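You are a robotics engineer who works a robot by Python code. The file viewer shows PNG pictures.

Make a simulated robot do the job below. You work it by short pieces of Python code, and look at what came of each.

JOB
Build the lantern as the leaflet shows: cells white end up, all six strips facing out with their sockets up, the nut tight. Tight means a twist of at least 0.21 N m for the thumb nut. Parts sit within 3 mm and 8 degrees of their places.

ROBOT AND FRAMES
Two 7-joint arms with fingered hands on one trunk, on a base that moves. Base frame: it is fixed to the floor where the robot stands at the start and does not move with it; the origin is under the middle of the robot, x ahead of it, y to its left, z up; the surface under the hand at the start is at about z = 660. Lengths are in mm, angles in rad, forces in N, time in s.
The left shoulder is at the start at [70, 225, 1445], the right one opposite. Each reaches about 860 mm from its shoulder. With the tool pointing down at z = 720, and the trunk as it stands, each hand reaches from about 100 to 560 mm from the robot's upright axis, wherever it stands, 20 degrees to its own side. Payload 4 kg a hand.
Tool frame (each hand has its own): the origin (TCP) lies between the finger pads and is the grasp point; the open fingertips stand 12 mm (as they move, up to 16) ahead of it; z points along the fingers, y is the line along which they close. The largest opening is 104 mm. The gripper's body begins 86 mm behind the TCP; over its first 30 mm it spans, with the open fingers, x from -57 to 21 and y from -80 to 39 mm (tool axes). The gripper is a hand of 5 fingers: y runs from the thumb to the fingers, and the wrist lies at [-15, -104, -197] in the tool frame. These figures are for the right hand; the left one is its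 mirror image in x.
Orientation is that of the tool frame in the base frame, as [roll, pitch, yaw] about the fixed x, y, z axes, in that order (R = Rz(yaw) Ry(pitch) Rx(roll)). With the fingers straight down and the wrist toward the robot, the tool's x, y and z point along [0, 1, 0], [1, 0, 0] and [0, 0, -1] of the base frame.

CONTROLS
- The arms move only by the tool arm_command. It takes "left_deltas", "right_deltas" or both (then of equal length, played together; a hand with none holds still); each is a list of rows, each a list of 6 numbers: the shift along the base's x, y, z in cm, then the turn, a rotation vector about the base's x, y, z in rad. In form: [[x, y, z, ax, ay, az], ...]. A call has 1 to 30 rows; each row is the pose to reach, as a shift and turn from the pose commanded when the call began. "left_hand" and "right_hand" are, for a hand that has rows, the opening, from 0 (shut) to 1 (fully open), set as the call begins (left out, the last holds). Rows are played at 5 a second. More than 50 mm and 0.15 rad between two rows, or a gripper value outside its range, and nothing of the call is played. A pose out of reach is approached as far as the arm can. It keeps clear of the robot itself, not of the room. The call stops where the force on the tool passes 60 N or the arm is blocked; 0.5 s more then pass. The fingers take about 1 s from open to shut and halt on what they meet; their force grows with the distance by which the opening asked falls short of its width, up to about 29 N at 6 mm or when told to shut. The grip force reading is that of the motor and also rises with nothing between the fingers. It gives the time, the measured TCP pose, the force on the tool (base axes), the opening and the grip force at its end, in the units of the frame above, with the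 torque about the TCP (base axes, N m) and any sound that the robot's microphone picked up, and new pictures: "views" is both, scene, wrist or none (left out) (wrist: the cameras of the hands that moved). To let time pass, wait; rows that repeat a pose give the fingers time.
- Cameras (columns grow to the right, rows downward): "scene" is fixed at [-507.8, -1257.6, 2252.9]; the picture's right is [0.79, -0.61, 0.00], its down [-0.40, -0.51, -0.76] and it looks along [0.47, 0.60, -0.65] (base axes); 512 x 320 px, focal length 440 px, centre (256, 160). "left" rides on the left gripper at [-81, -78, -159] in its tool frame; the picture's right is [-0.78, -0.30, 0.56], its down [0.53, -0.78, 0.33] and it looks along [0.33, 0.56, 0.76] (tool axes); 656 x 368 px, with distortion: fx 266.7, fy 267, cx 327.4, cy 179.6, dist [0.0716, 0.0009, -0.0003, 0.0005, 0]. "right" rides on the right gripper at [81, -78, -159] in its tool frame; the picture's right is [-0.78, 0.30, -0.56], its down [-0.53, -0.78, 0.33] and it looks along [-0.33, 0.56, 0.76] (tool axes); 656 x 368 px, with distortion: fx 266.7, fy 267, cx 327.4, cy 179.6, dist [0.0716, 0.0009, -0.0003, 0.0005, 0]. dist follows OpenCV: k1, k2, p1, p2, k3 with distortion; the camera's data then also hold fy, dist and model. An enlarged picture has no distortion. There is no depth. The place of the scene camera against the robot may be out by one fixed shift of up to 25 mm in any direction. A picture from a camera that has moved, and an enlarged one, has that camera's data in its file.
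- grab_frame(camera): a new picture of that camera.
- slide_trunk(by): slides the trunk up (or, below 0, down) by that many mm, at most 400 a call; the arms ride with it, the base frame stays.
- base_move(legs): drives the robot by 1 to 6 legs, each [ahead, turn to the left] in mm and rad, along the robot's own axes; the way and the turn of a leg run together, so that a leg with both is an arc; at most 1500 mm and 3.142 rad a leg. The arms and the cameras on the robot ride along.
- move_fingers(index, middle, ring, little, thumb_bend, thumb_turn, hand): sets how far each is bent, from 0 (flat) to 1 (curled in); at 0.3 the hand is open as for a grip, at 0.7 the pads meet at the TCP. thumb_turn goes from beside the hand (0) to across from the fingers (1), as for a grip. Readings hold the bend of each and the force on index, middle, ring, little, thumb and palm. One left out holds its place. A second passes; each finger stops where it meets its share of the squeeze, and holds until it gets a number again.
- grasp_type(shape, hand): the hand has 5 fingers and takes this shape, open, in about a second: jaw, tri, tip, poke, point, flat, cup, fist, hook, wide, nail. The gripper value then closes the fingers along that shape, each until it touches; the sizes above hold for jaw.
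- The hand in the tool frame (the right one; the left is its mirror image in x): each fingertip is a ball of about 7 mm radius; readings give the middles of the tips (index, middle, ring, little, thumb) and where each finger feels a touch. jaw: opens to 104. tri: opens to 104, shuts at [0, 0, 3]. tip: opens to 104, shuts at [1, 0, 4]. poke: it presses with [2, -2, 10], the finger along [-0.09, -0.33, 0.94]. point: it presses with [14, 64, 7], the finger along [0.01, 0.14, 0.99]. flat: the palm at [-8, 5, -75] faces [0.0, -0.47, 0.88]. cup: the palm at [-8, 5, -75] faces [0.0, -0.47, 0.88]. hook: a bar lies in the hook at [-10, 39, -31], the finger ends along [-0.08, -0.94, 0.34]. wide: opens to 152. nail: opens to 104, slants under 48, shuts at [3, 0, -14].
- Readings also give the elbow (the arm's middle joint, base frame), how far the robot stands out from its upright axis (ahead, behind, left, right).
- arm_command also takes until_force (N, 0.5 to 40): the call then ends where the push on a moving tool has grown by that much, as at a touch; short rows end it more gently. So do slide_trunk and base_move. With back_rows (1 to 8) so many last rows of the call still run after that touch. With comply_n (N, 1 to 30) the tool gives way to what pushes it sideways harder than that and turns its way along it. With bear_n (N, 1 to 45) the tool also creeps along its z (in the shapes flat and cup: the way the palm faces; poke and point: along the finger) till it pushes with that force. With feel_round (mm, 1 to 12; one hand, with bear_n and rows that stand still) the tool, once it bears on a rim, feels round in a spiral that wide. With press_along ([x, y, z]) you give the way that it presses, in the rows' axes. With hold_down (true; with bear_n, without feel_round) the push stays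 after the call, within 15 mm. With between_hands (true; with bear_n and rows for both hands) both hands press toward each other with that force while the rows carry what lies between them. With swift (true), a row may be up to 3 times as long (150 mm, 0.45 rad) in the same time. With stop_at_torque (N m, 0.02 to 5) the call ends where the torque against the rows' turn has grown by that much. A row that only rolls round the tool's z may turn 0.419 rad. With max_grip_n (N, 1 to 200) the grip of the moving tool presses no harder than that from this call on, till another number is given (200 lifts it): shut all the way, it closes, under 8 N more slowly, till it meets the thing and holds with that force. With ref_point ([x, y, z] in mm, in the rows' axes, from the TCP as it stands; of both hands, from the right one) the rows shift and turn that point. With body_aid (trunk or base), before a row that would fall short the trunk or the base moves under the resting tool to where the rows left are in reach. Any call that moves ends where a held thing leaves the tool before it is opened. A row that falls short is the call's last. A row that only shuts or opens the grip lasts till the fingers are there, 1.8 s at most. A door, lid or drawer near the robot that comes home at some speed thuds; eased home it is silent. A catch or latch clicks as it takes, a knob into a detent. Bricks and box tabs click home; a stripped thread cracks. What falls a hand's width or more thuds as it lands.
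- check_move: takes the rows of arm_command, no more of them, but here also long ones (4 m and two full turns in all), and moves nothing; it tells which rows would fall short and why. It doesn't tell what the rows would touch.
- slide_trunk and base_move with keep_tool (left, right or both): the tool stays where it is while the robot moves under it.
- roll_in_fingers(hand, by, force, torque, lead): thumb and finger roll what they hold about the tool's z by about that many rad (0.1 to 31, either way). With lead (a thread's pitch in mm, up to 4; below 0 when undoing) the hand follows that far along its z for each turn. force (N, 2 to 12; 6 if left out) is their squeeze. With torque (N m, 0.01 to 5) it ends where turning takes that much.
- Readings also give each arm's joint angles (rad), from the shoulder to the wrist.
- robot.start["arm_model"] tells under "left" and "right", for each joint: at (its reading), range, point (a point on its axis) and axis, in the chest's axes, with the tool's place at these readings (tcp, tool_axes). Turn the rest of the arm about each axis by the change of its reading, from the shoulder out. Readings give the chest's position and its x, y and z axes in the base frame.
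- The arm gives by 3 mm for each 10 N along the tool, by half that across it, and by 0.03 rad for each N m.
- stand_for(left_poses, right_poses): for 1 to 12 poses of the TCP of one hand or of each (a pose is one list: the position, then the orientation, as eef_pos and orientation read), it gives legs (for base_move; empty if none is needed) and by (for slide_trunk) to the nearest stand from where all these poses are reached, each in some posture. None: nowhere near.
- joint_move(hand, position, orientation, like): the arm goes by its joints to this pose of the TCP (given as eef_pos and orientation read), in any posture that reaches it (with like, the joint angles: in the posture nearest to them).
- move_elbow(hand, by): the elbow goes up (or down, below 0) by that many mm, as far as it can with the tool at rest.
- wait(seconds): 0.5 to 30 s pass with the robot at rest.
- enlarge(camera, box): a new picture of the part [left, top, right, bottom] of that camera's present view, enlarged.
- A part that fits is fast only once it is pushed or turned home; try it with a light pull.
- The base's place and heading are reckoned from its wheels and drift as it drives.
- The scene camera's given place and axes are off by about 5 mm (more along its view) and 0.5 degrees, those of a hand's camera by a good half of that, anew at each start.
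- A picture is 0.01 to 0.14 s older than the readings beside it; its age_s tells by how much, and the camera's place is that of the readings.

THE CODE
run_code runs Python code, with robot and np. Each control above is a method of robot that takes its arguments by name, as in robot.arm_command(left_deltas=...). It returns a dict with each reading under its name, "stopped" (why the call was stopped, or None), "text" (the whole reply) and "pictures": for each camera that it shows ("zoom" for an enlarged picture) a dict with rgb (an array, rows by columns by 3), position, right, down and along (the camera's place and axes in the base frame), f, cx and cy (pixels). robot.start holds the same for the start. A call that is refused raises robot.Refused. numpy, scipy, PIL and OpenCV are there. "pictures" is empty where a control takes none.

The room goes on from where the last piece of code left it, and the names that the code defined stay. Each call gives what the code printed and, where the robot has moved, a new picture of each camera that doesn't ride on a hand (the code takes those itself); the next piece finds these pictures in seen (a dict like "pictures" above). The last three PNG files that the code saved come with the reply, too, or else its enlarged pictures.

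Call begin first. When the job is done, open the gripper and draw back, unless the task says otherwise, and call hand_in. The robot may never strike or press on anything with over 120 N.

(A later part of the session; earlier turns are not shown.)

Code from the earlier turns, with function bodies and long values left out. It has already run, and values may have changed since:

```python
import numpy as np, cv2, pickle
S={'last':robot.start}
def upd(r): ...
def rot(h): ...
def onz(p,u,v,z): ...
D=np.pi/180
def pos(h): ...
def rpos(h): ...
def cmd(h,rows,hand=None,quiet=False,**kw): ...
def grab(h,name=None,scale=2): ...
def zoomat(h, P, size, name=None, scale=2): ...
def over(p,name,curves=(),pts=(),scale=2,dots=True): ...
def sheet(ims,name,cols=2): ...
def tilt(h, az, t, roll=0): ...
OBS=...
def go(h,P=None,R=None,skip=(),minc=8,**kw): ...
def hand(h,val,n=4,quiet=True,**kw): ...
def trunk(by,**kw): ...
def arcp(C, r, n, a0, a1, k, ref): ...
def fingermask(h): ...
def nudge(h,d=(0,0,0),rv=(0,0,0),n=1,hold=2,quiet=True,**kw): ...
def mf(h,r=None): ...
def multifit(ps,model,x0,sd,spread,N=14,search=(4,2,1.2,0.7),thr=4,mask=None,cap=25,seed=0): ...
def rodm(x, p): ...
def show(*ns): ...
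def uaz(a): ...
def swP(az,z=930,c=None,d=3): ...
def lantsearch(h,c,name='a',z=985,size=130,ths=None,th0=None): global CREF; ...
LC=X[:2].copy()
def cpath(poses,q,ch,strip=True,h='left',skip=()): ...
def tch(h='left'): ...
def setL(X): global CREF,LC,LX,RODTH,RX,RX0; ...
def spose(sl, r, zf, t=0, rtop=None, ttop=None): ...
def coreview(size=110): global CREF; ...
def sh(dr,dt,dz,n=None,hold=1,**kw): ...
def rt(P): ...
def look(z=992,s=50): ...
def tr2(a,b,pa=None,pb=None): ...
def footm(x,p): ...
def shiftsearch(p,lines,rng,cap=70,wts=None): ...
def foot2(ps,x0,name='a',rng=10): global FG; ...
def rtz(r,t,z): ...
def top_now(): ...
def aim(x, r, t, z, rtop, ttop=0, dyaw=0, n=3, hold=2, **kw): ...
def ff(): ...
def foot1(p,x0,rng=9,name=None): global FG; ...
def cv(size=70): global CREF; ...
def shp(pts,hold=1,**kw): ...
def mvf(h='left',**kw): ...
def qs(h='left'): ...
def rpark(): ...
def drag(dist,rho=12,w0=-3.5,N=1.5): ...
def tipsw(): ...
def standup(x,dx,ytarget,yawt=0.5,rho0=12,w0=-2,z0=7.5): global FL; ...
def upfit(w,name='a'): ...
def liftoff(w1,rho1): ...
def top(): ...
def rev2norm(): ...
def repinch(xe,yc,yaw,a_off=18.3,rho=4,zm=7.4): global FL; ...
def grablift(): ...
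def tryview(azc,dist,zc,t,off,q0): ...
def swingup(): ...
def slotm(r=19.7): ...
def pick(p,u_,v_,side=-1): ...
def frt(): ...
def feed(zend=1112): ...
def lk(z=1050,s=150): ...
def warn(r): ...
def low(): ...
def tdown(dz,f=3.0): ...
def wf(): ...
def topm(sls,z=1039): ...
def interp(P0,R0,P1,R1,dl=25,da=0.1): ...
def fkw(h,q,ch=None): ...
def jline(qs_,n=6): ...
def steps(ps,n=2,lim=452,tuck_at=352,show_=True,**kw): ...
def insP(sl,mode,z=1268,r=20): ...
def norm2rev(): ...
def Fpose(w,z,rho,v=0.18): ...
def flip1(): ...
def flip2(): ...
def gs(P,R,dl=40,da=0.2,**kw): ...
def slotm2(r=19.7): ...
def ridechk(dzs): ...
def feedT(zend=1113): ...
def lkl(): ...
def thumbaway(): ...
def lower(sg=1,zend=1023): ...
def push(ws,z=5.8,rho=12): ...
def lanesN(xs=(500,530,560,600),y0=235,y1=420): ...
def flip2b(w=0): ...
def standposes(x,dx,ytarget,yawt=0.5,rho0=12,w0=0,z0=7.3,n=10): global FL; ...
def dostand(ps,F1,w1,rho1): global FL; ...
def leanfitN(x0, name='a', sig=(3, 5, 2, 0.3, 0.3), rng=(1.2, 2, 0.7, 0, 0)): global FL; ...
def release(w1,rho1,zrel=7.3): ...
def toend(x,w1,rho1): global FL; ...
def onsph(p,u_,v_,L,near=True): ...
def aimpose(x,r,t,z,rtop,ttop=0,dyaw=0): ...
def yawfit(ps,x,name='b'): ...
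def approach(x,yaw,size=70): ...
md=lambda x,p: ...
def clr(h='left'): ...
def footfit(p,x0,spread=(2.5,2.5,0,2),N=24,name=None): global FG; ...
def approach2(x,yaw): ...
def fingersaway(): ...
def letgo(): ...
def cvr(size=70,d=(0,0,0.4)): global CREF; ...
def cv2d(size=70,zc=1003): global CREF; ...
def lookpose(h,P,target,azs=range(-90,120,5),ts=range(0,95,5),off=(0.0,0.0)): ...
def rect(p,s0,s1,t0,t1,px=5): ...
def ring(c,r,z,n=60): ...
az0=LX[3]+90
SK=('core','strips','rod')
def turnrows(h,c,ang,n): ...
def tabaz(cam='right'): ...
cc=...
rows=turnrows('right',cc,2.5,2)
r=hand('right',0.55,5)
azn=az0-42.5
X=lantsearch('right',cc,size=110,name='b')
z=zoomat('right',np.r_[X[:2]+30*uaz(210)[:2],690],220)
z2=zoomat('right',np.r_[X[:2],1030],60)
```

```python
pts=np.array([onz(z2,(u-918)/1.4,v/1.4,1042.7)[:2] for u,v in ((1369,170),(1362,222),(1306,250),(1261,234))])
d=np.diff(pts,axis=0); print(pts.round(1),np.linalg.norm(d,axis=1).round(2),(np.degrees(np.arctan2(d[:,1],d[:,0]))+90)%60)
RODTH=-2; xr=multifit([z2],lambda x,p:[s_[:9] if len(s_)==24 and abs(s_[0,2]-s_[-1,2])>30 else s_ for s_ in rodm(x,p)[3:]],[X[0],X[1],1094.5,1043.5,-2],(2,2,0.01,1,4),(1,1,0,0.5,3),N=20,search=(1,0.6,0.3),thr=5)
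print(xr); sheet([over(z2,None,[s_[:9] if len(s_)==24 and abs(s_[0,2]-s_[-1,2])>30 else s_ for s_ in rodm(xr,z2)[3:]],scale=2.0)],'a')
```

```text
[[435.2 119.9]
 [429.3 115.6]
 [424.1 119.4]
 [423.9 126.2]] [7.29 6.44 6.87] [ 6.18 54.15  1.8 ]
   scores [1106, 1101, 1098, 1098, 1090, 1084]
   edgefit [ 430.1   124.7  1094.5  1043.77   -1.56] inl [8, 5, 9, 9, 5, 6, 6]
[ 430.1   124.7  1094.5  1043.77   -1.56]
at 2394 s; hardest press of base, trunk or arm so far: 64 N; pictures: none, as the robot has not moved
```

View /

```text
2.6G	/
644K	/bin
4.0K	/bin/[
4.0K	/bin/arch
4.0K	/bin/awk
4.0K	/bin/b2sum
4.0K	/bin/base32
4.0K	/bin/base64
4.0K	/bin/basename
4.0K	/bin/basenc
4.0K	/bin/bash
4.0K	/bin/bashbug
4.0K	/bin/cat
4.0K	/bin/chcon
4.0K	/bin/chgrp
4.0K	/bin/chmod
4.0K	/bin/chown
4.0K	/bin/chroot
4.0K	/bin/cksum
4.0K	/bin/cmp
4.0K	/bin/comm
4.0K	/bin/convert
4.0K	/bin/coreutils
4.0K	/bin/cp
4.0K	/bin/csplit
4.0K	/bin/cut
4.0K	/bin/date
4.0K	/bin/dd
4.0K	/bin/df
4.0K	/bin/diff
4.0K	/bin/diff3
4.0K	/bin/dir
4.0K	/bin/dircolors
4.0K	/bin/dirname
4.0K	/bin/du
4.0K	/bin/echo
4.0K	/bin/egrep
4.0K	/bin/env
4.0K	/bin/expand
4.0K	/bin/expr
4.0K	/bin/factor
4.0K	/bin/false
4.0K	/bin/fgrep
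4.0K	/bin/find
4.0K	/bin/fmt
4.0K	/bin/fold
4.0K	/bin/free
4.0K	/bin/gawk
4.0K	/bin/grep
4.0K	/bin/groups
4.0K	/bin/gunzip
4.0K	/bin/gzexe
4.0K	/bin/gzip
4.0K	/bin/head
4.0K	/bin/hostid
4.0K	/bin/hugetop
4.0K	/bin/id
4.0K	/bin/install
4.0K	/bin/join
4.0K	/bin/kill
4.0K	/bin/less
4.0K	/bin/lesskey
4.0K	/bin/link
4.0K	/bin/ln
4.0K	/bin/logname
4.0K	/bin/ls
4.0K	/bin/md5sum
4.0K	/bin/mkdir
4.0K	/bin/mkfifo
4.0K	/bin/mknod
4.0K	/bin/mktemp
4.0K	/bin/mv
4.0K	/bin/nice
4.0K	/bin/nl
4.0K	/bin/nohup
4.0K	/bin/nproc
4.0K	/bin/numfmt
4.0K	/bin/od
4.0K	/bin/paste
4.0K	/bin/pathchk
4.0K	/bin/pgrep
4.0K	/bin/pidof
4.0K	/bin/pidwait
4.0K	/bin/pinky
4.0K	/bin/pkill
4.0K	/bin/pmap
4.0K	/bin/pr
4.0K	/bin/printenv
4.0K	/bin/printf
4.0K	/bin/ps
4.0K	/bin/ptx
4.0K	/bin/pwd
4.0K	/bin/pwdx
4.0K	/bin/python
4.0K	/bin/python3
4.0K	/bin/readlink
4.0K	/bin/realpath
4.0K	/bin/rm
4.0K	/bin/rmdir
4.0K	/bin/runcon
4.0K	/bin/sdiff
4.0K	/bin/sed
4.0K	/bin/seq
4.0K	/bin/sh
4.0K	/bin/sha1sum
4.0K	/bin/sha224sum
4.0K	/bin/sha256sum
4.0K	/bin/sha384sum
4.0K	/bin/sha512sum
4.0K	/bin/shred
4.0K	/bin/shuf
4.0K	/bin/slabtop
4.0K	/bin/sleep
4.0K	/bin/sort
4.0K	/bin/split
4.0K	/bin/stat
4.0K	/bin/stdbuf
4.0K	/bin/stty
4.0K	/bin/sum
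4.0K	/bin/sync
4.0K	/bin/sysctl
4.0K	/bin/tac
4.0K	/bin/tail
4.0K	/bin/tar
4.0K	/bin/tee
4.0K	/bin/test
4.0K	/bin/timeout
4.0K	/bin/tload
4.0K	/bin/top
4.0K	/bin/touch
4.0K	/bin/tr
4.0K	/bin/true
4.0K	/bin/truncate
4.0K	/bin/tsort
4.0K	/bin/tty
4.0K	/bin/uname
4.0K	/bin/uncompress
4.0K	/bin/unexpand
4.0K	/bin/uniq
4.0K	/bin/unlink
4.0K	/bin/uptime
4.0K	/bin/users
4.0K	/bin/vdir
4.0K	/bin/vmstat
4.0K	/bin/w
4.0K	/bin/watch
4.0K	/bin/wc
4.0K	/bin/which
4.0K	/bin/who
4.0K	/bin/whoami
4.0K	/bin/xargs
4.0K	/bin/yes
4.0K	/bin/zcat
4.0K	/bin/zcmp
4.0K	/bin/zdiff
4.0K	/bin/zegrep
4.0K	/bin/zfgrep
4.0K	/bin/zforce
4.0K	/bin/zgrep
4.0K	/bin/zless
4.0K	/bin/zmore
4.0K	/bin/znew
4.0K	/container_info.json
0	/dev
0	/dev/btrfs-control
0	/dev/console
0	/dev/cpu_dma_latency
0	/dev/fd
0	/dev/full
0	/dev/fuse
0	/dev/hwrng
0	/dev/kmsg
0	/dev/loop-control
0	/dev/loop0
0	/dev/loop1
0	/dev/loop2
0	/dev/loop3
0	/dev/loop4
0	/dev/loop5
0	/dev/loop6
0	/dev/loop7
0	/dev/net
0	/dev/null
0	/dev/ptmx
0	/dev/pts
0	/dev/random
0	/dev/shm
0	/dev/stderr
0	/dev/stdin
0	/dev/stdout
0	/dev/tty
0	/dev/tty0
0	/dev/tty1
0	/dev/tty10
0	/dev/tty11
0	/dev/tty12
0	/dev/tty13
0	/dev/tty14
0	/dev/tty15
0	/dev/tty16
0	/dev/tty17
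0	/dev/tty18
0	/dev/tty19
0	/dev/tty2
0	/dev/tty20
0	/dev/tty21
0	/dev/tty22
0	/dev/tty23
0	/dev/tty24
0	/dev/tty25
0	/dev/tty26
0	/dev/tty27
0	/dev/tty28
0	/dev/tty29
0	/dev/tty3
0	/dev/tty30
0	/dev/tty31
0	/dev/tty32
0	/dev/tty33
0	/dev/tty34
0	/dev/tty35
0	/dev/tty36
0	/dev/tty37
0	/dev/tty38
0	/dev/tty39
0	/dev/tty4
0	/dev/tty40
0	/dev/tty41
0	/dev/tty42
0	/dev/tty43
0	/dev/tty44
0	/dev/tty45
0	/dev/tty46
0	/dev/tty47
0	/dev/tty48
0	/dev/tty49
0	/dev/tty5
0	/dev/tty50
0	/dev/tty51
0	/dev/tty52
0	/dev/tty53
0	/dev/tty54
0	/dev/tty55
0	/dev/tty56
0	/dev/tty57
0	/dev/tty58
0	/dev/tty59
0	/dev/tty6
0	/dev/tty60
0	/dev/tty61
0	/dev/tty62
0	/dev/tty63
0	/dev/tty7
0	/dev/tty8
0	/dev/tty9
0	/dev/ttyS0
0	/dev/urandom
0	/dev/userfaultfd
0	/dev/vcs
0	/dev/vcs1
0	/dev/vcsa
0	/dev/vcsa1
0	/dev/vcsu
0	/dev/vcsu1
0	/dev/vda
0	/dev/vdb
0	/dev/vga_arbiter
0	/dev/vsock
0	/dev/zero
0	/dev/zram0
524K	/etc
4.0K	/etc/group
4.0K	/etc/hostname
4.0K	/etc/hosts
4.0K	/etc/ld-nix.so.preload
4.0K	/etc/ld.so.preload
4.0K	/etc/nsswitch.conf
4.0K	/etc/passwd
4.0K	/etc/profile.d
4.0K	/etc/protocols
4.0K	/etc/resolv.conf
4.0K	/etc/services
476K	/etc/ssl
12K	/home
4.0K	/home/agent
4.0K	/home/setup
4.0K	/include
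44K	/include/gawkapi.h
32K	/lib
4.0K	/lib/bash
4.0K	/lib/gawk
4.0K	/lib/libguard.so
4.0K	/lib/libproc2.la
4.0K	/lib/libproc2.so
4.0K	/lib/libproc2.so.1
4.0K	/lib/libproc2.so.1.0.2
8.0K	/lib64
4.0K	/lib64/ld-linux-x86-64.so.2
28K	/libexec
4.0K	/libexec/awk
4.0K	/libexec/coreutils
4.0K	/libexec/frcode
4.0K	/libexec/less-osc8-open
4.0K	/libexec/lessecho
4.0K	/libexec/rmt
12K	/lost+found
337M	/mnt
337M	/mnt/sandboxing
1.2G	/nix
4.0K	/old_root
136M	/opt
0	/proc
4.0K	/root
4.0K	/sbin
36K	/sbin/free
40K	/sbin/hugetop
32K	/sbin/kill
56K	/sbin/pgrep
28K	/sbin/pidof
56K	/sbin/pidwait
56K	/sbin/pkill
44K	/sbin/pmap
180K	/sbin/ps
24K	/sbin/pwdx
36K	/sbin/slabtop
36K	/sbin/sysctl
28K	/sbin/tload
172K	/sbin/top
24K	/sbin/uptime
48K	/sbin/vmstat
40K	/sbin/w
56K	/sbin/watch
1.8M	/share
4.0K	/share/awk
1.5M	/share/locale
308K	/share/man
0	/sys
0	/sys/block
0	/sys/bus
0	/sys/class
0	/sys/dev
0	/sys/devices
0	/sys/firmware
0	/sys/fs
0	/sys/kernel
0	/sys/module
0	/sys/power
4.0K	/tmp
24K	/usr
4.0K	/usr/bin
16K	/usr/local
8.0K	/var
4.0K	/var/tmp
961M	/workdir
4.0K	/workdir/pics
961M	/workdir/runs
```

```python
o=over(z2,None,[s_[:9] if len(s_)==24 and abs(s_[0,2]-s_[-1,2])>30 else s_ for s_ in rodm(xr,z2)[3:]],scale=1.4); sheet([o],'b')
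```

```text
at 2394 s; hardest press of base, trunk or arm so far: 64 N; pictures: b.png
```

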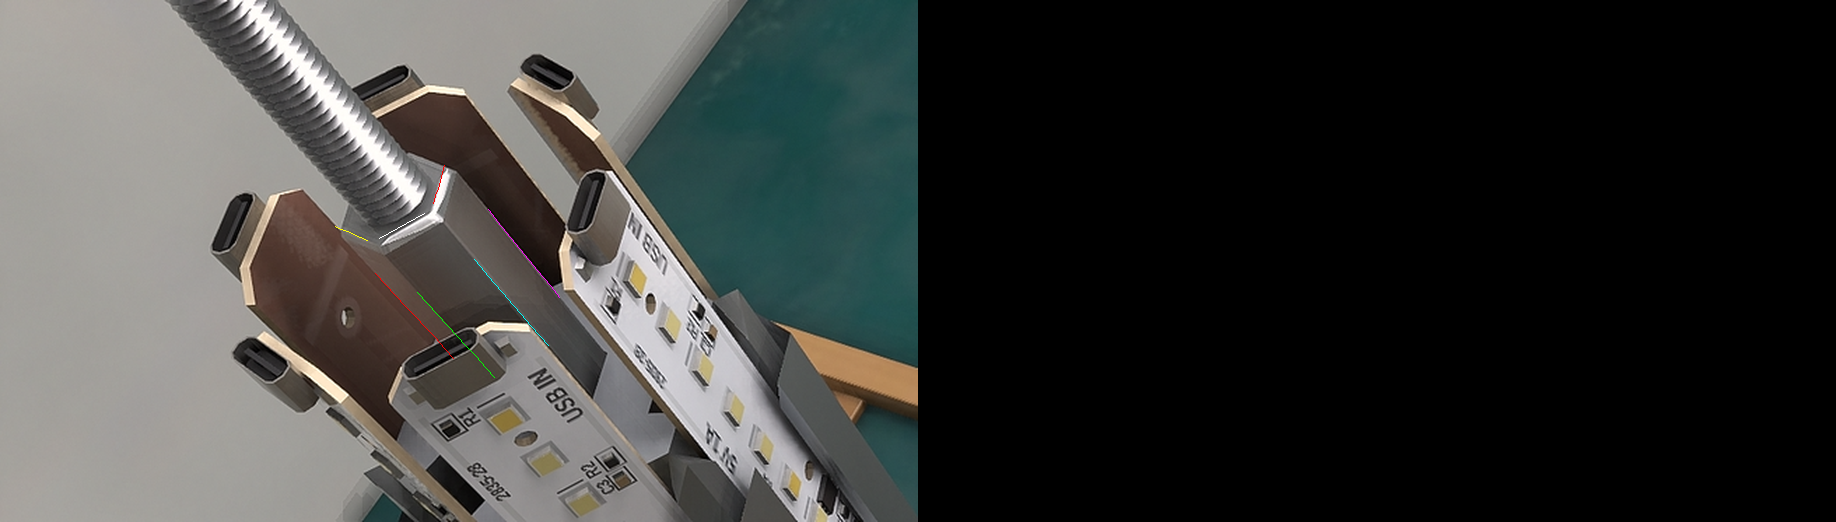

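```python
setL([429.9,124.3,1004.3,-7.3]); TAB=209.; setL(LX); OBS['strips']=(*LC,27,660,1043)
hand('right',0.8,4); az0=LX[3]+90; R=tilt('right',az0,78)
go('right',swP(az0,905,d=80),R,quiet=True); go('right',swP(az0,905,d=25),R,skip=SK,quiet=True,until_force=3); go('right',swP(az0,905),R,skip=SK,quiet=True,until_force=3)
hand('right',0.52,4,max_grip_n=4); hand('right',0.0,8,max_grip_n=5); tch('right'); print(mf('right'),S['last']['right_wrist_torque'])
rows=turnrows('right',LC,6.5,6); r=cmd('right',rows+[rows[-1]]*2,quiet=True); warn(r); print(mf('right'),r['right_wrist_torque'],r['right_finger forces'])
hand('right',0.0,3,max_grip_n=3); hand('right',0.55,5); hand('right',0.8,3)
go('right',pos('right')-uaz(az0+6)*75,skip=SK,quiet=True); hand('right',0.3,3); go('right',[440,15,1043],tilt('right',100,48),quiet=True)
X=lantsearch('right',LC,size=110,name='b',ths=[-7,-4,-1,2,5])
```

```text
tips [[9.5, 25.9, 3.8], [-7.2, 27.2, 3.5]] [0.3, -28.4, 3.2] touch [[8.4, 22.5, 1.9], [-9.0, 22.9, 0.9], None, None, [0.5, -23.8, -0.3]] ff [3.4, 2.6, 0.1, 0.1, 4.3, 0.0]
[ 0.95  0.91 -0.02] [0.0, -0.01, 0.01]
[-0.27  2.64  0.22] [-0.02, 0.01, -0.03] [2.3, 1.4, 0.0, 0.0, 3.9, 0.0]
[(np.float32(20.7), [430.0, 124.3, 1004.8, -0.6]), (np.float32(20.6), [430.0, 124.3, 1004.8, -0.6]), (np.float32(20.6), [430.0, 124.3, 1004.8, -0.6]), (np.float32(20.6), [430.0, 124.3, 1004.8, -0.5]), (np.float32(20.6), [430.0, 124.3, 1004.8, -0.6])]
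   edgefit [ 429.95  124.29 1004.84   -0.56] inl [24, 24, 18, 20, 5, 6, 24, 14, 19, 23, 6, 6]
at 2416 s; hardest press of base, trunk or arm so far: 64 N; pictures: scene, b.png
```

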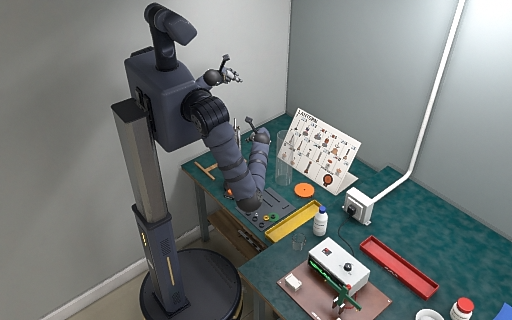

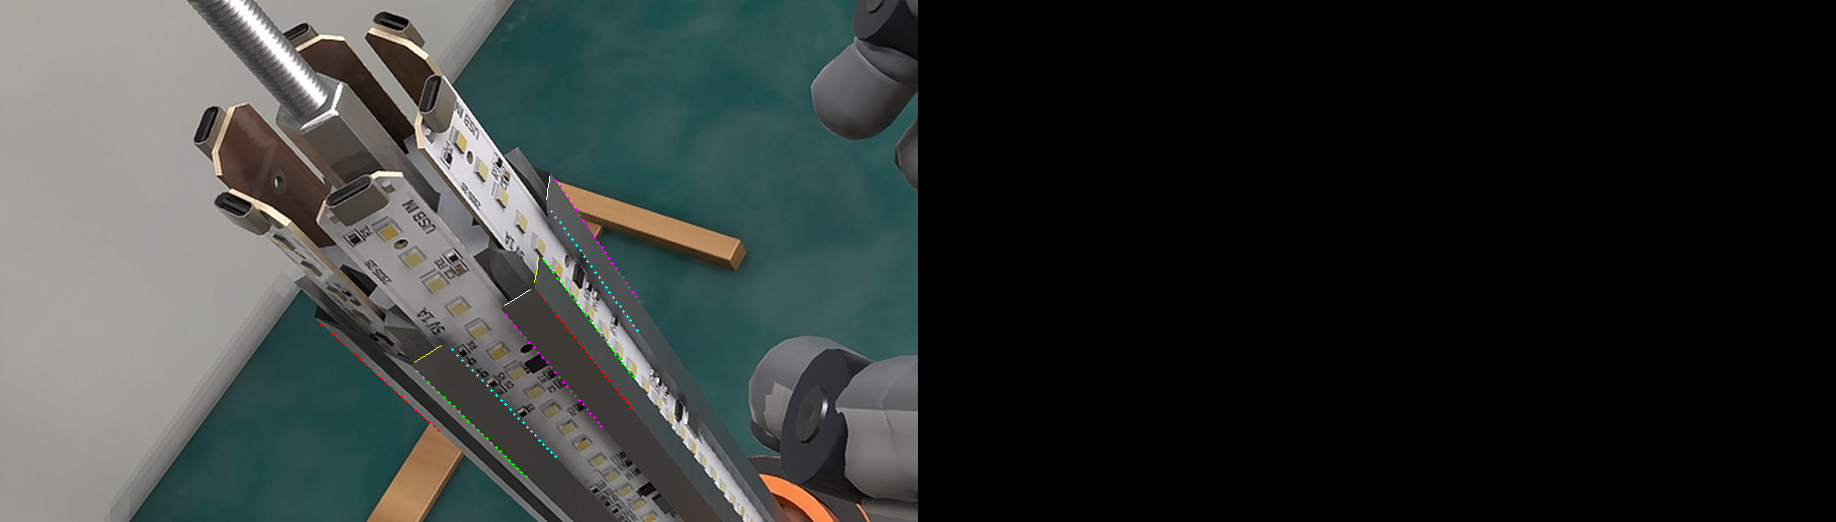

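```python
setL([429.95,124.3,1004.3,-0.6]); OBS['strips']=(*LC,27,660,1043)
go('right',[440,-70,950],tilt('right',95,20),quiet=True); go('right',[470,-135,760],tilt('right',95,0),quiet=True); qs('right')
g=grab('right'); sheet([over(g,None,[],scale=1.4),over(zoomat('right',[425,-155,672],110),None,[],scale=1.4)],'a')
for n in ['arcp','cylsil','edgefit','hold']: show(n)
```

```text
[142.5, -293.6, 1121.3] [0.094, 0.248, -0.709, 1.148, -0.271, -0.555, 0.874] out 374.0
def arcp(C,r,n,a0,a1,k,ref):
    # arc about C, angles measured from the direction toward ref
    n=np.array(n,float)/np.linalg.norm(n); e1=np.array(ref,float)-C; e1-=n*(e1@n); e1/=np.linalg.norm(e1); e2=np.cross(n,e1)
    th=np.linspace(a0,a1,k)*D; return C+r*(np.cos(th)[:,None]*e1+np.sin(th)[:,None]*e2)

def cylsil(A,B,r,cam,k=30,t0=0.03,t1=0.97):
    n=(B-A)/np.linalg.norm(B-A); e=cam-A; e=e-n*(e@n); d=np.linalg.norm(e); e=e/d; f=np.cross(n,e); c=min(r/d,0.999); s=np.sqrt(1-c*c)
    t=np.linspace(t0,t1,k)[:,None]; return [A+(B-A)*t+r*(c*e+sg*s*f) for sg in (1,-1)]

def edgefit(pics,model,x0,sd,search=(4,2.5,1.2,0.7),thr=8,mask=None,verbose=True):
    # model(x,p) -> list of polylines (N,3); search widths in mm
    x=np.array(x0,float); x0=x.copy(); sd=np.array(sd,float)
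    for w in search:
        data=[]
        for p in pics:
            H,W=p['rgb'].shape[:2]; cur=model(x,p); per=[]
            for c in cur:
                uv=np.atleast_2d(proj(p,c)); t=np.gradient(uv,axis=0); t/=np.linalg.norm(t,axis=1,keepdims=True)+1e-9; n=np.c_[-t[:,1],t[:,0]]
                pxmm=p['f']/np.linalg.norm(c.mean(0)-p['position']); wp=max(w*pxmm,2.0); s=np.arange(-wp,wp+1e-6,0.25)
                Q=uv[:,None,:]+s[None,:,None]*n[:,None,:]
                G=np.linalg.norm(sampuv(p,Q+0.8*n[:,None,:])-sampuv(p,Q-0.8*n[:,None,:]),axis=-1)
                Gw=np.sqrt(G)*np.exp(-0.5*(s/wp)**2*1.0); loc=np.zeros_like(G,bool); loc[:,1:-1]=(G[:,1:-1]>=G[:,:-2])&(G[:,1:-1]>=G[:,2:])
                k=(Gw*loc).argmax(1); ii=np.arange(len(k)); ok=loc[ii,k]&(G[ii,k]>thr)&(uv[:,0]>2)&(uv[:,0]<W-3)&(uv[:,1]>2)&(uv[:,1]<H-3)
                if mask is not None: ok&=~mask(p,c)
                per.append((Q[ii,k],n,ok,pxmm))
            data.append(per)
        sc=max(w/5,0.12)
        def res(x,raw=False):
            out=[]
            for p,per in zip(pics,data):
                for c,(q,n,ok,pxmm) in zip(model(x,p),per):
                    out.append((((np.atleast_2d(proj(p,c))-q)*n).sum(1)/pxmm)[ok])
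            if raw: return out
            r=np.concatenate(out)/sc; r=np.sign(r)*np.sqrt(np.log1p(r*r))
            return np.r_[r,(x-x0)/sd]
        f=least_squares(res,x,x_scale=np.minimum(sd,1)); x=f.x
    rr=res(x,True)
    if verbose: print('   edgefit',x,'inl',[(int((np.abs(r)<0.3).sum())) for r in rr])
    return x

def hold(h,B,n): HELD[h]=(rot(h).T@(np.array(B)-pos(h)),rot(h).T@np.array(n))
at 2419 s; hardest press of base, trunk or arm so far: 64 N; pictures: scene, a.png
```

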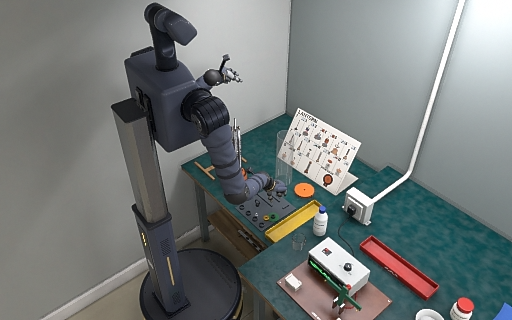

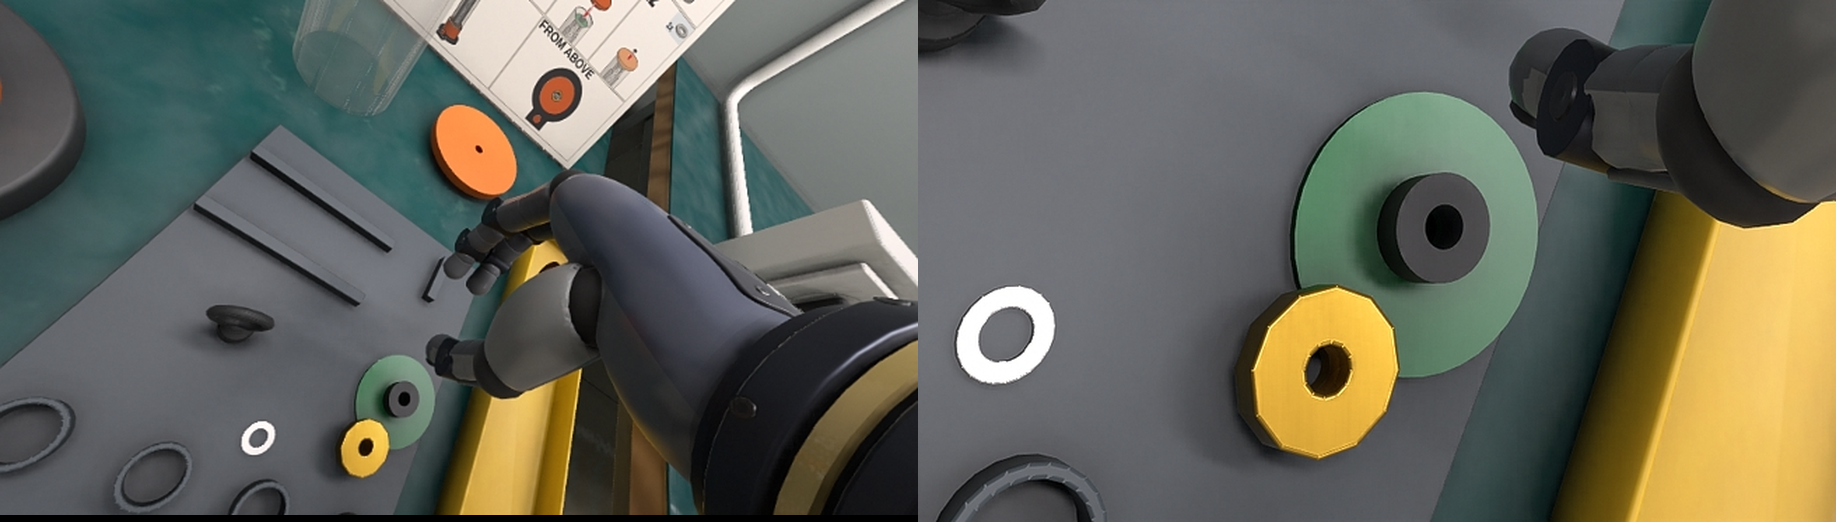

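```python
v1=zoomat('right',[425,-155,672],110)
hb=onz(v1,(1441-918)/1.4,227/1.4,679.6); nt=onz(v1,(1326-918)/1.4,371/1.4,681.3); print(hb,nt)
go('right',[hb[0]-10,hb[1]+25,725],tilt('right',80,0),quiet=True)
v2=zoomat('right',[425,-155,672],110)
K=np.array([0,0,1.])
def boardm(x,p):
    c=np.r_[x[:2],x[2]]; cam=p['position']
    return [arcp(c,x[3],K,0,355,40,cam),arcp(c,x[4],K,0,350,20,cam),arcp(np.r_[x[:2],x[5]],x[6],K,0,355,50,cam)]
xb=multifit([v1,v2],boardm,[hb[0],hb[1],679.6,11,4.3,669,28],(2,2,2,1,0.5,2,1),(0.7,0.7,1,0.3,0.1,1,0.3),N=10,search=(1.5,0.8,0.4),thr=8)
sheet([over(p,None,boardm(xb,p),scale=1.4) for p in (v1,v2)],'a')
```

```text
[ 437.  -161.7  679.6] [ 403.15 -152.1   681.3 ]
   scores [4174, 4170, 4155, 4153, 4153, 4139]
   edgefit [ 438.89 -164.59  673.99   11.22    4.54  663.74   29.6 ] inl [38, 20, 42, 12, 5, 14]
at 2420 s; hardest press of base, trunk or arm so far: 64 N; pictures: scene, a.png
```

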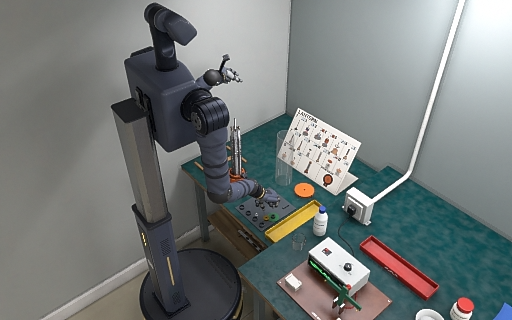

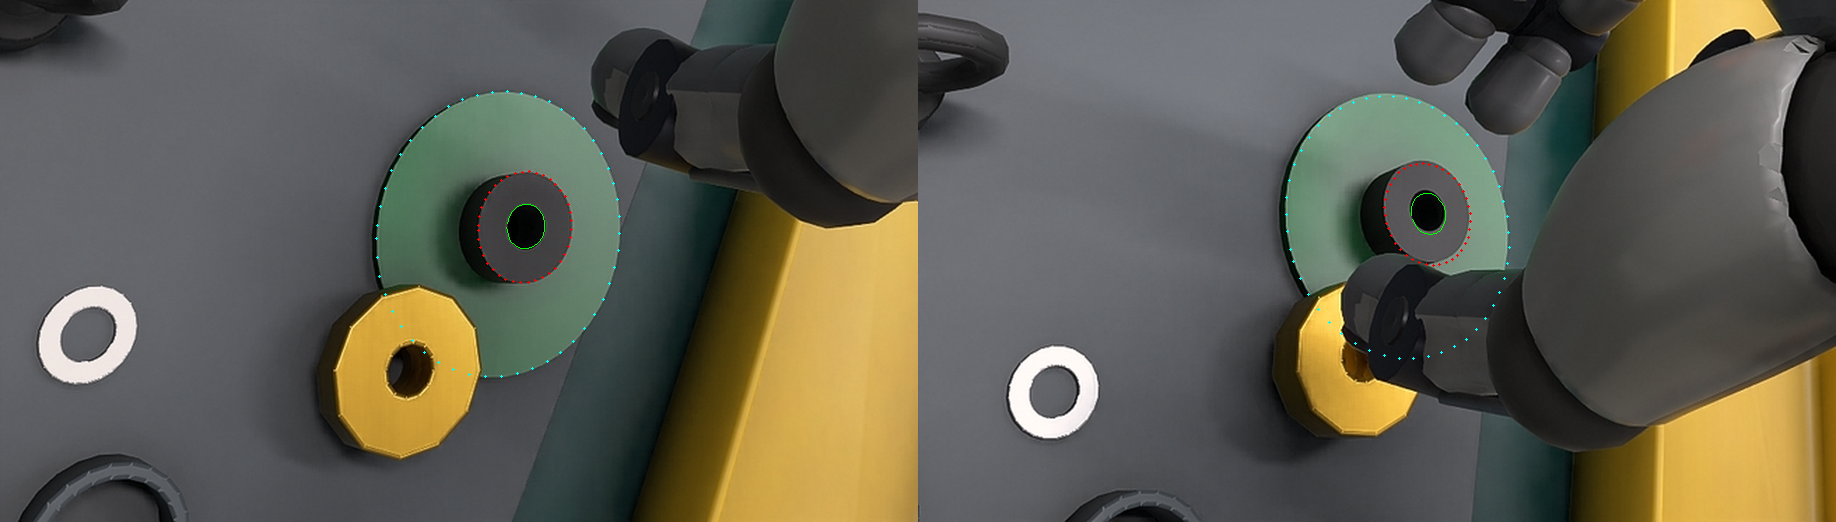

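```python
R=tilt('right',150,0); q0=np.array(S['last']['right_joint angles'])
cpath([([437,-162,720],R),([437,-162,682],R),([445,-162,900],R),([445,-60,1130],R),(np.r_[LC,1125],R),(np.r_[LC,1056],R)],q0,None,strip=False,h='right')
hand('right',0.33,3); go('right',[437,-161.7,712],R,quiet=True); tch('right')
v3=zoomat('right',[437,-162,675],80)
def bm(x,p): return boardm([x[0],x[1],679.2,10.95,4.43,669,28.9],p)
xb=multifit([v3],bm,[437,-161.7],(2,2),(1.5,1.5),N=10,search=(1.5,0.8,0.4),thr=8); sheet([over(v3,None,bm(xb,v3),scale=1.4)],'a')
```

```text
[ 437 -162  720] [ 0.65  0.42 -1.92  0.79  0.21  0.22  0.77] [ 277. -343. 1191.] err 0.000 m 0.49 {'table': 45} strip {}
[ 437 -162  682] [ 0.55  0.19 -1.94  0.3   0.21  0.46  0.8 ] [ 259. -269. 1157.] err 0.000 m 0.26 {'glass': 69, 'table': 7} strip {}
[ 445 -162  900] [ 1.16  0.77 -2.18  1.65  0.32 -0.15  0.84] [ 317. -445. 1331.] err 0.000 m 0.26 {'glass': 69, 'table': 7} strip {}
[ 445  -60 1130] [ 1.84  0.64 -2.3   2.16  0.83 -0.46  0.91] [ 362. -411. 1501.] err 0.000 m 0.26 {} strip {}
[ 430.  124. 1125.] [ 1.66  0.12 -2.04  1.9   0.85 -0.7   1.15] [ 425. -249. 1463.] err 0.000 m 0.27 {'rod': 18, 'core': 69, 'strips': 69} strip {}
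[ 430.  124. 1056.] [ 1.49  0.1  -2.1   1.79  0.67 -0.67  1.18] [ 424. -242. 1406.] err 0.000 m 0.47 {'rod': 6, 'core': 0, 'strips': 0} strip {}
   tips [[9.0, 25.0, 3.7], [-8.1, 24.3, 4.2]] [0.5, -26.6, 2.6] touch None ff [0.1, 0.1, 0.0, 0.0, 0.0, 0.1]
   scores [2270, 2270, 2270, 2270, 2270, 2270]
   edgefit [ 436.39 -162.51] inl [36, 20, 38]
at 2424 s; hardest press of base, trunk or arm so far: 64 N; pictures: scene, a.png
```

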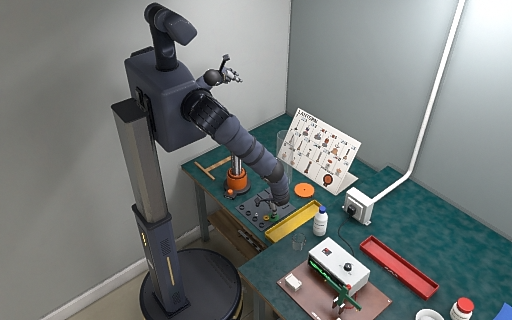

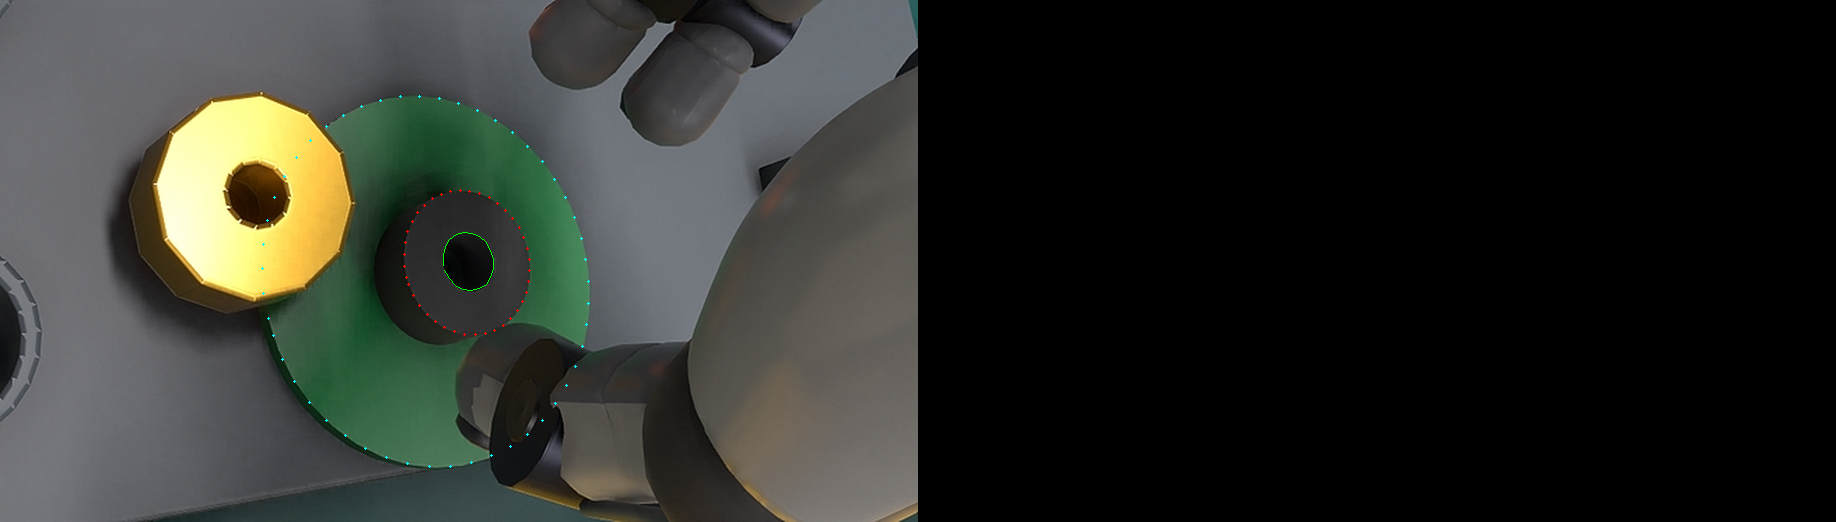

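```python
trunk(-100,keep_tool='right'); qs('right'); hand('right',0.27,3)
def tipsW(h='right'): return np.array([rpos(h)+rot(h)@np.array(t) for t in S['last'][h+'_fingertips']])
def fixto(h,P,n=2):
    # bring the measured TCP to P
    for k in range(n):
        d=np.array(P,float)-rpos(h)
        if np.linalg.norm(d)<0.4: break
        nudge(h,d,hold=2)
HB=np.r_[xb,679.2]; go('right',np.r_[xb,692],R,quiet=True,minc=0); print(rpos('right'))
v3=zoomat('right',[437,-162,675],70); xb2=multifit([v3],bm,xb,(2,2),(1,1),N=6,search=(1.5,0.8,0.4),thr=8,mask=fingermask('right'))
d=np.r_[xb2-rpos('right')[:2],0]; r=nudge('right',d+[0,0,-6],n=2,hold=1); r=nudge('right',[0,0,-8],n=8,hold=2,until_force=1.5); print(r['stopped'],mf('right')); print(tipsW()[[0,1,4]].round(1)); tch('right')
sheet([over(v3,None,bm(xb2,v3),scale=1.4),over(zoomat('right',[437,-162,675],70),None,[],scale=1.4)],'a')
```

```text
left pos [ 548.9  258.5 1099.7] rpy [-179.7   55.1  169.9] F [0.0, -0.7, 0.3] T [0.03, 0.01, 0.03] gap 32.3 ff [0.1, 0.0, 0.0, 0.1, 0.1, 0.0]
right pos [ 437.8 -161.4  712.8] rpy [179.9   0.1 150.1] F [0.8, -1.6, 0.1] T [0.01, -0.02, 0.01] gap 34.0 ff [0.0, 0.0, 0.0, 0.0, 0.0, 0.0]
   chest [26.9, -1.1, 1344.2] [-837.0, 103.0]
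     [298.9, -412.0, 1160.0] [0.867, 0.651, -2.016, 1.323, -0.019, -0.03, 1.052] out 374.0
[ 437.6 -161.2  692.5]
   scores [1608, 1607, 1607, 1607, 1607, 1607]
   edgefit [ 437.74 -163.69] inl [28, 19, 23]
STOPPED stopped in row 8 (right hand): the force on the tool changed by as much as was asked; the commanded pose now lies on the row's line, as far along as the tool got
stopped in row 8 (right hand): the force on the tool changed by as much as was asked; the commanded pose now lies on the row's line, as far along as the tool got [-0.4  0.2  0.5]
[[ 439.  -142.1  677.2]
 [ 453.1 -150.6  676.6]
 [ 424.7 -183.8  678.2]]
   tips [[8.6, 21.1, 3.9], [-7.8, 20.8, 4.6]] [0.2, -22.2, 2.8] touch [[12.3, 19.8, 12.2], None, None, None, None] ff [0.4, 0.0, 0.0, 0.1, 0.0, 0.0]
at 2431 s; hardest press of base, trunk or arm so far: 64 N; pictures: scene, a.png
```

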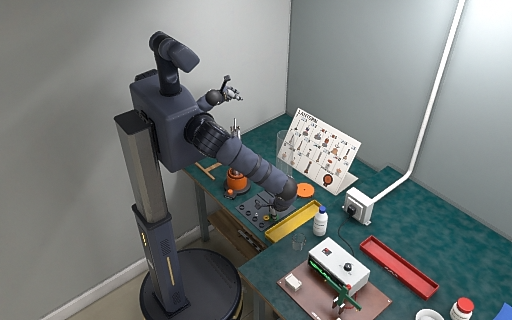

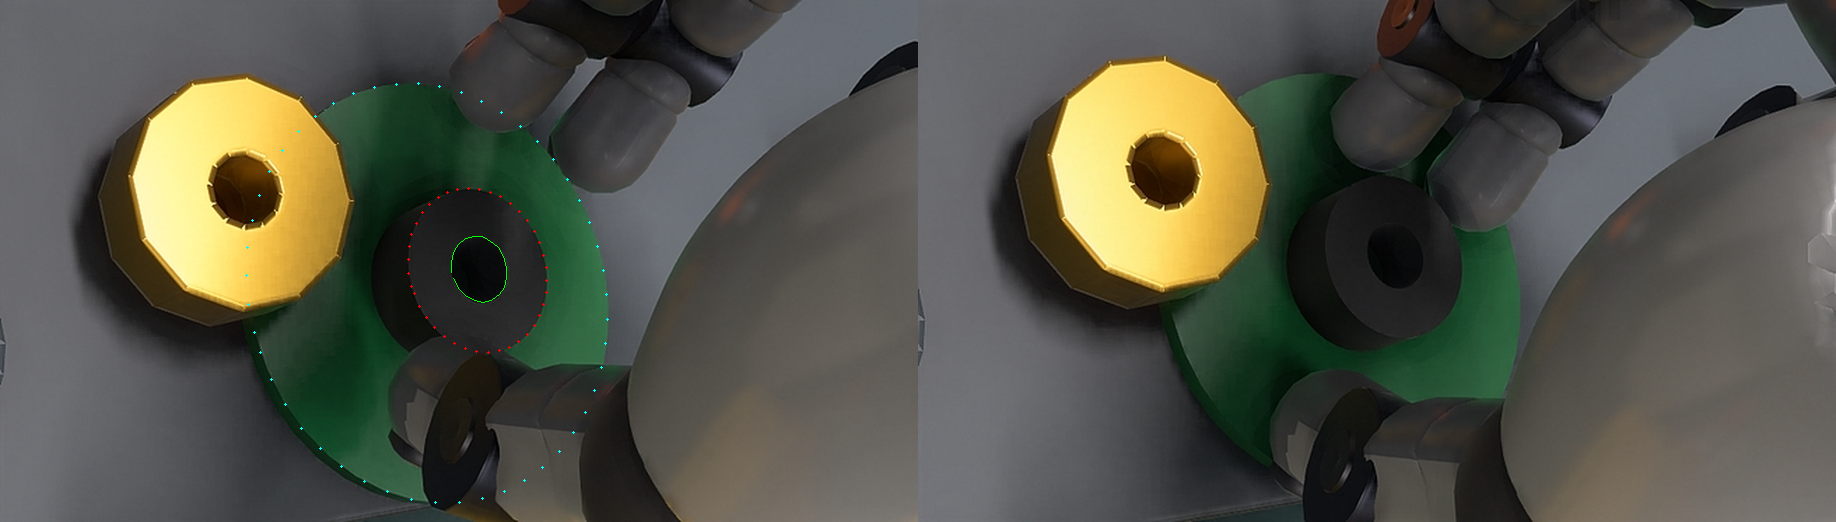

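```python
nudge('right',[0,0,-0.2],rv=rot('right')[:,0]*(-2.0*D),n=2,hold=2); print(tipsW()[[0,1,4]].round(1),mf('right'))
hand('right',0.0,8,max_grip_n=6); tch('right'); print(tipsW()[[0,1,4]].round(1),mf('right')); z1=zoomat('right',[437,-162,675],70)
r=nudge('right',np.r_[uaz(0)[:2]*14,0.8],n=6,hold=1,until_force=2.5); print(r['stopped'],mf('right')); tch('right')
sheet([over(z1,None,[],scale=1.4),over(zoomat('right',[445,-162,675],80),None,[],scale=1.4)],'a')
```

```text
[[ 439.1 -143.   677.5]
 [ 453.2 -151.4  676.8]
 [ 424.9 -184.8  677.2]] [ 0.14  0.13 -0.07]
   tips [[8.7, 15.0, 4.1], [-9.0, 15.1, 4.7]] [-0.7, -13.7, 1.7] touch [[4.5, 10.5, 3.9], [-4.7, 11.2, 3.9], None, None, [0.3, -9.9, 4.6]] ff [2.3, 1.5, 0.0, 0.1, 5.5, 0.0]
[[ 436.  -148.3  677.3]
 [ 451.4 -157.   676.7]
 [ 429.8 -177.9  678.8]] [ 0.03 -0.04  1.25]
None [ 0.3 -0.7  0.1]
   tips [[8.7, 15.0, 4.1], [-8.8, 14.5, 3.7]] [0.6, -14.6, 1.6] touch [[4.6, 11.0, 4.3], [-5.1, 10.6, 4.4], None, None, [0.9, -9.0, 3.5]] ff [3.1, 2.5, 0.1, 0.0, 5.0, 0.0]
at 2436 s; hardest press of base, trunk or arm so far: 64 N; pictures: scene, a.png
```

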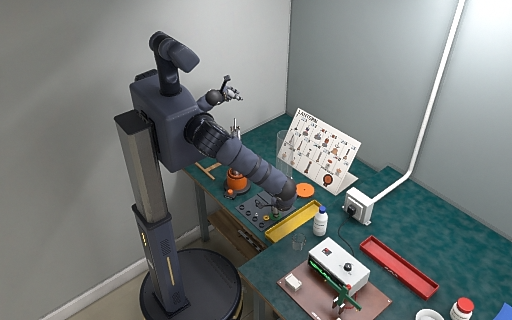

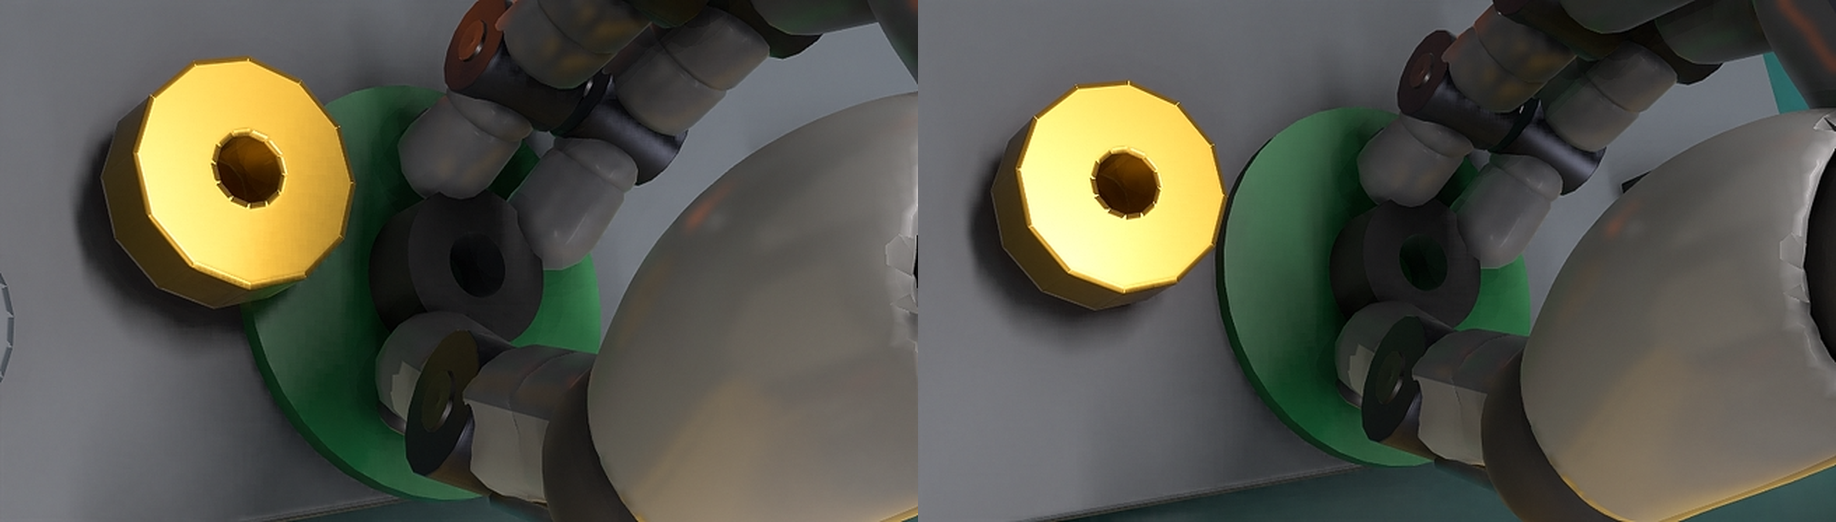

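```python
nudge('right',[3,3,-0.9],n=2,hold=1,until_force=1.5); hand('right',0.0,2,max_grip_n=3); hand('right',0.25,5); print(tipsW()[[0,1,4]].round(1),mf('right'))
nudge('right',[0,0,0],rv=rot('right')[:,0]*(-1.5*D),n=1,hold=1)
r=cmd('right',[[0]*6]*6,bear_n=3.5,quiet=True); print(tipsW()[[0,1,4]].round(1),mf('right')); tch('right')
r=cmd('right',[[0]*6]*8,hand=0.0,max_grip_n=6,bear_n=3.5,quiet=True); print(tipsW()[[0,1,4]].round(1),mf('right')); tch('right')
sheet([over(zoomat('right',rpos('right')+[0,0,-3],70),None,[],scale=1.4)],'a')
```

```text
STOPPED stopped in row 3 (right hand): the force on the tool changed by as much as was asked; the commanded pose now lies on the row's line, as far along as the tool got
[[ 454.  -140.7  679.2]
 [ 470.3 -150.   679.4]
 [ 442.3 -181.2  678.1]] [0.04 0.13 1.02]
[[ 454.6 -141.6  679.4]
 [ 470.8 -151.   679.7]
 [ 443.6 -181.9  677.8]] [-0.27 -0.26  3.98]
   tips [[9.5, 20.3, 3.5], [-9.2, 20.3, 3.3]] [-1.0, -20.1, 2.9] touch [None, None, None, None, [3.4, -22.9, 12.2]] ff [0.0, 0.1, 0.0, 0.0, 3.3, 0.0]
[[ 451.7 -148.5  678.1]
 [ 467.7 -157.2  678.4]
 [ 445.2 -177.5  677.7]] [ 0.07 -0.09  2.99]
   tips [[8.7, 12.6, 4.2], [-9.6, 13.0, 4.0]] [-0.2, -15.8, 3.0] touch [[4.6, 8.7, 4.7], [-4.7, 8.1, 4.4], None, None, [0.8, -13.7, 6.4]] ff [3.2, 3.5, 0.1, 0.0, 8.5, 0.0]
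at 2444 s; hardest press of base, trunk or arm so far: 64 N; pictures: scene, a.png
```

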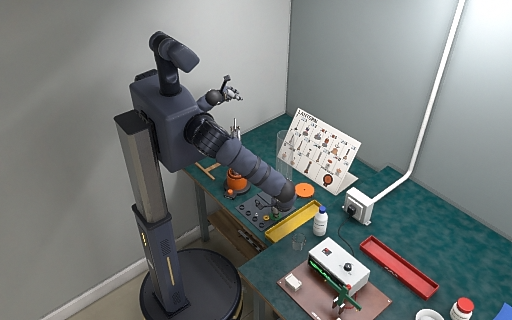

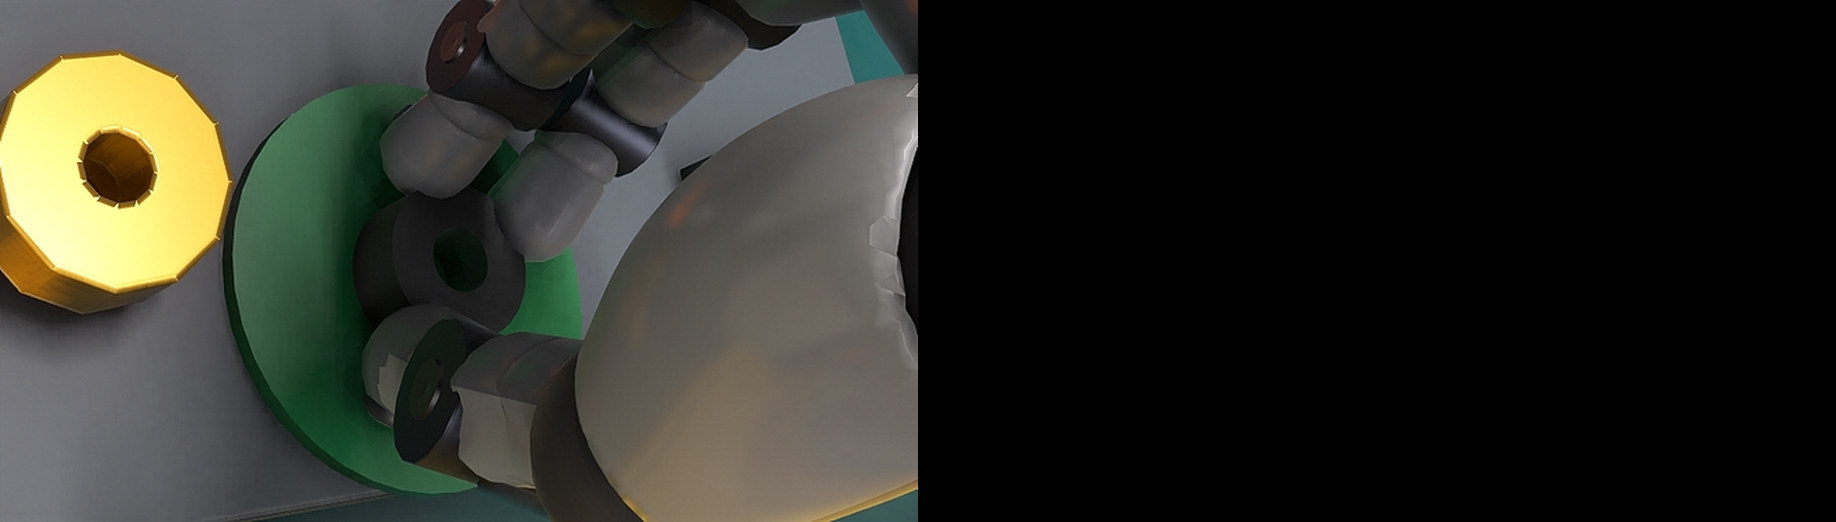

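```python
r=nudge('right',[0,0,15],n=6,hold=2); tch('right'); print(mf('right'))
def boardm2(x,p):
    n=np.array([x[3]/100,x[4]/100,1]); n/=np.linalg.norm(n); c=np.array(x[:3]); cam=p['position']
    return [arcp(c,10.95,n,0,355,40,cam),arcp(c,4.43,n,0,350,20,cam),arcp(c-n*10.2,28.9,n,0,355,70,cam),arcp(c-n*13.2,28.9,n,-60,60,24,cam)]
def boardfit(x0,name='a',sd=(2,2,2,4,4),spread=(1,1,1,2,2),extra=()):
    p=zoomat('right',np.array(x0[:3])-[0,0,5],80); ps=[p]+list(extra)
    x=multifit(ps,boardm2,x0,sd,spread,N=14,search=(1.5,0.8,0.4),thr=6,mask=fingermask('right'))
    if name: sheet([over(p,None,boardm2(x,p),scale=1.4) for p in ps],name)
    n=np.array([x[3]/100,x[4]/100,1]); n/=np.linalg.norm(n); print('   in tool',(rot('right').T@(x[:3]-rpos('right'))).round(1),(rot('right').T@n).round(3)); return x
x=boardfit([*(rpos('right')+[-1,-1,-2]),0,0]); r=upd(robot.wait(seconds=12)); tch('right'); x=boardfit(x,name='b')
```

```text
tips [[8.7, 12.6, 4.2], [-9.6, 13.0, 4.0]] [-0.2, -15.8, 3.0] touch [[4.9, 8.7, 4.5], [-5.0, 8.5, 4.2], None, None, [0.8, -10.1, 2.8]] ff [3.2, 3.4, 0.1, 0.0, 5.9, 0.0]
[-0.38 -0.33 -0.51]
   scores [2036, 2036, 2036, 2036, 2036, 2036]
   edgefit [ 452.43 -163.62  693.08   -2.99    1.05] inl [14, 17, 37, 23]
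   in tool [-0.3  0.4  2.6] [ 0.03  0.05 -1.  ]
   tips [[8.7, 12.6, 4.2], [-9.6, 13.0, 4.0]] [-0.2, -15.8, 3.0] touch [[5.8, 8.7, 3.5], [-4.6, 9.0, 5.0], None, None, [0.0, -11.0, 4.0]] ff [3.6, 3.0, 0.0, 0.1, 6.1, 0.0]
   scores [2078, 2077, 2076, 2076, 2076, 2076]
   edgefit [ 452.56 -163.65  693.1    -0.84   -1.11] inl [17, 17, 36, 24]
   in tool [-0.7 -0.   2.5] [-0.    0.05 -1.  ]
at 2457 s; hardest press of base, trunk or arm so far: 64 N; pictures: scene, a.png, b.png
```

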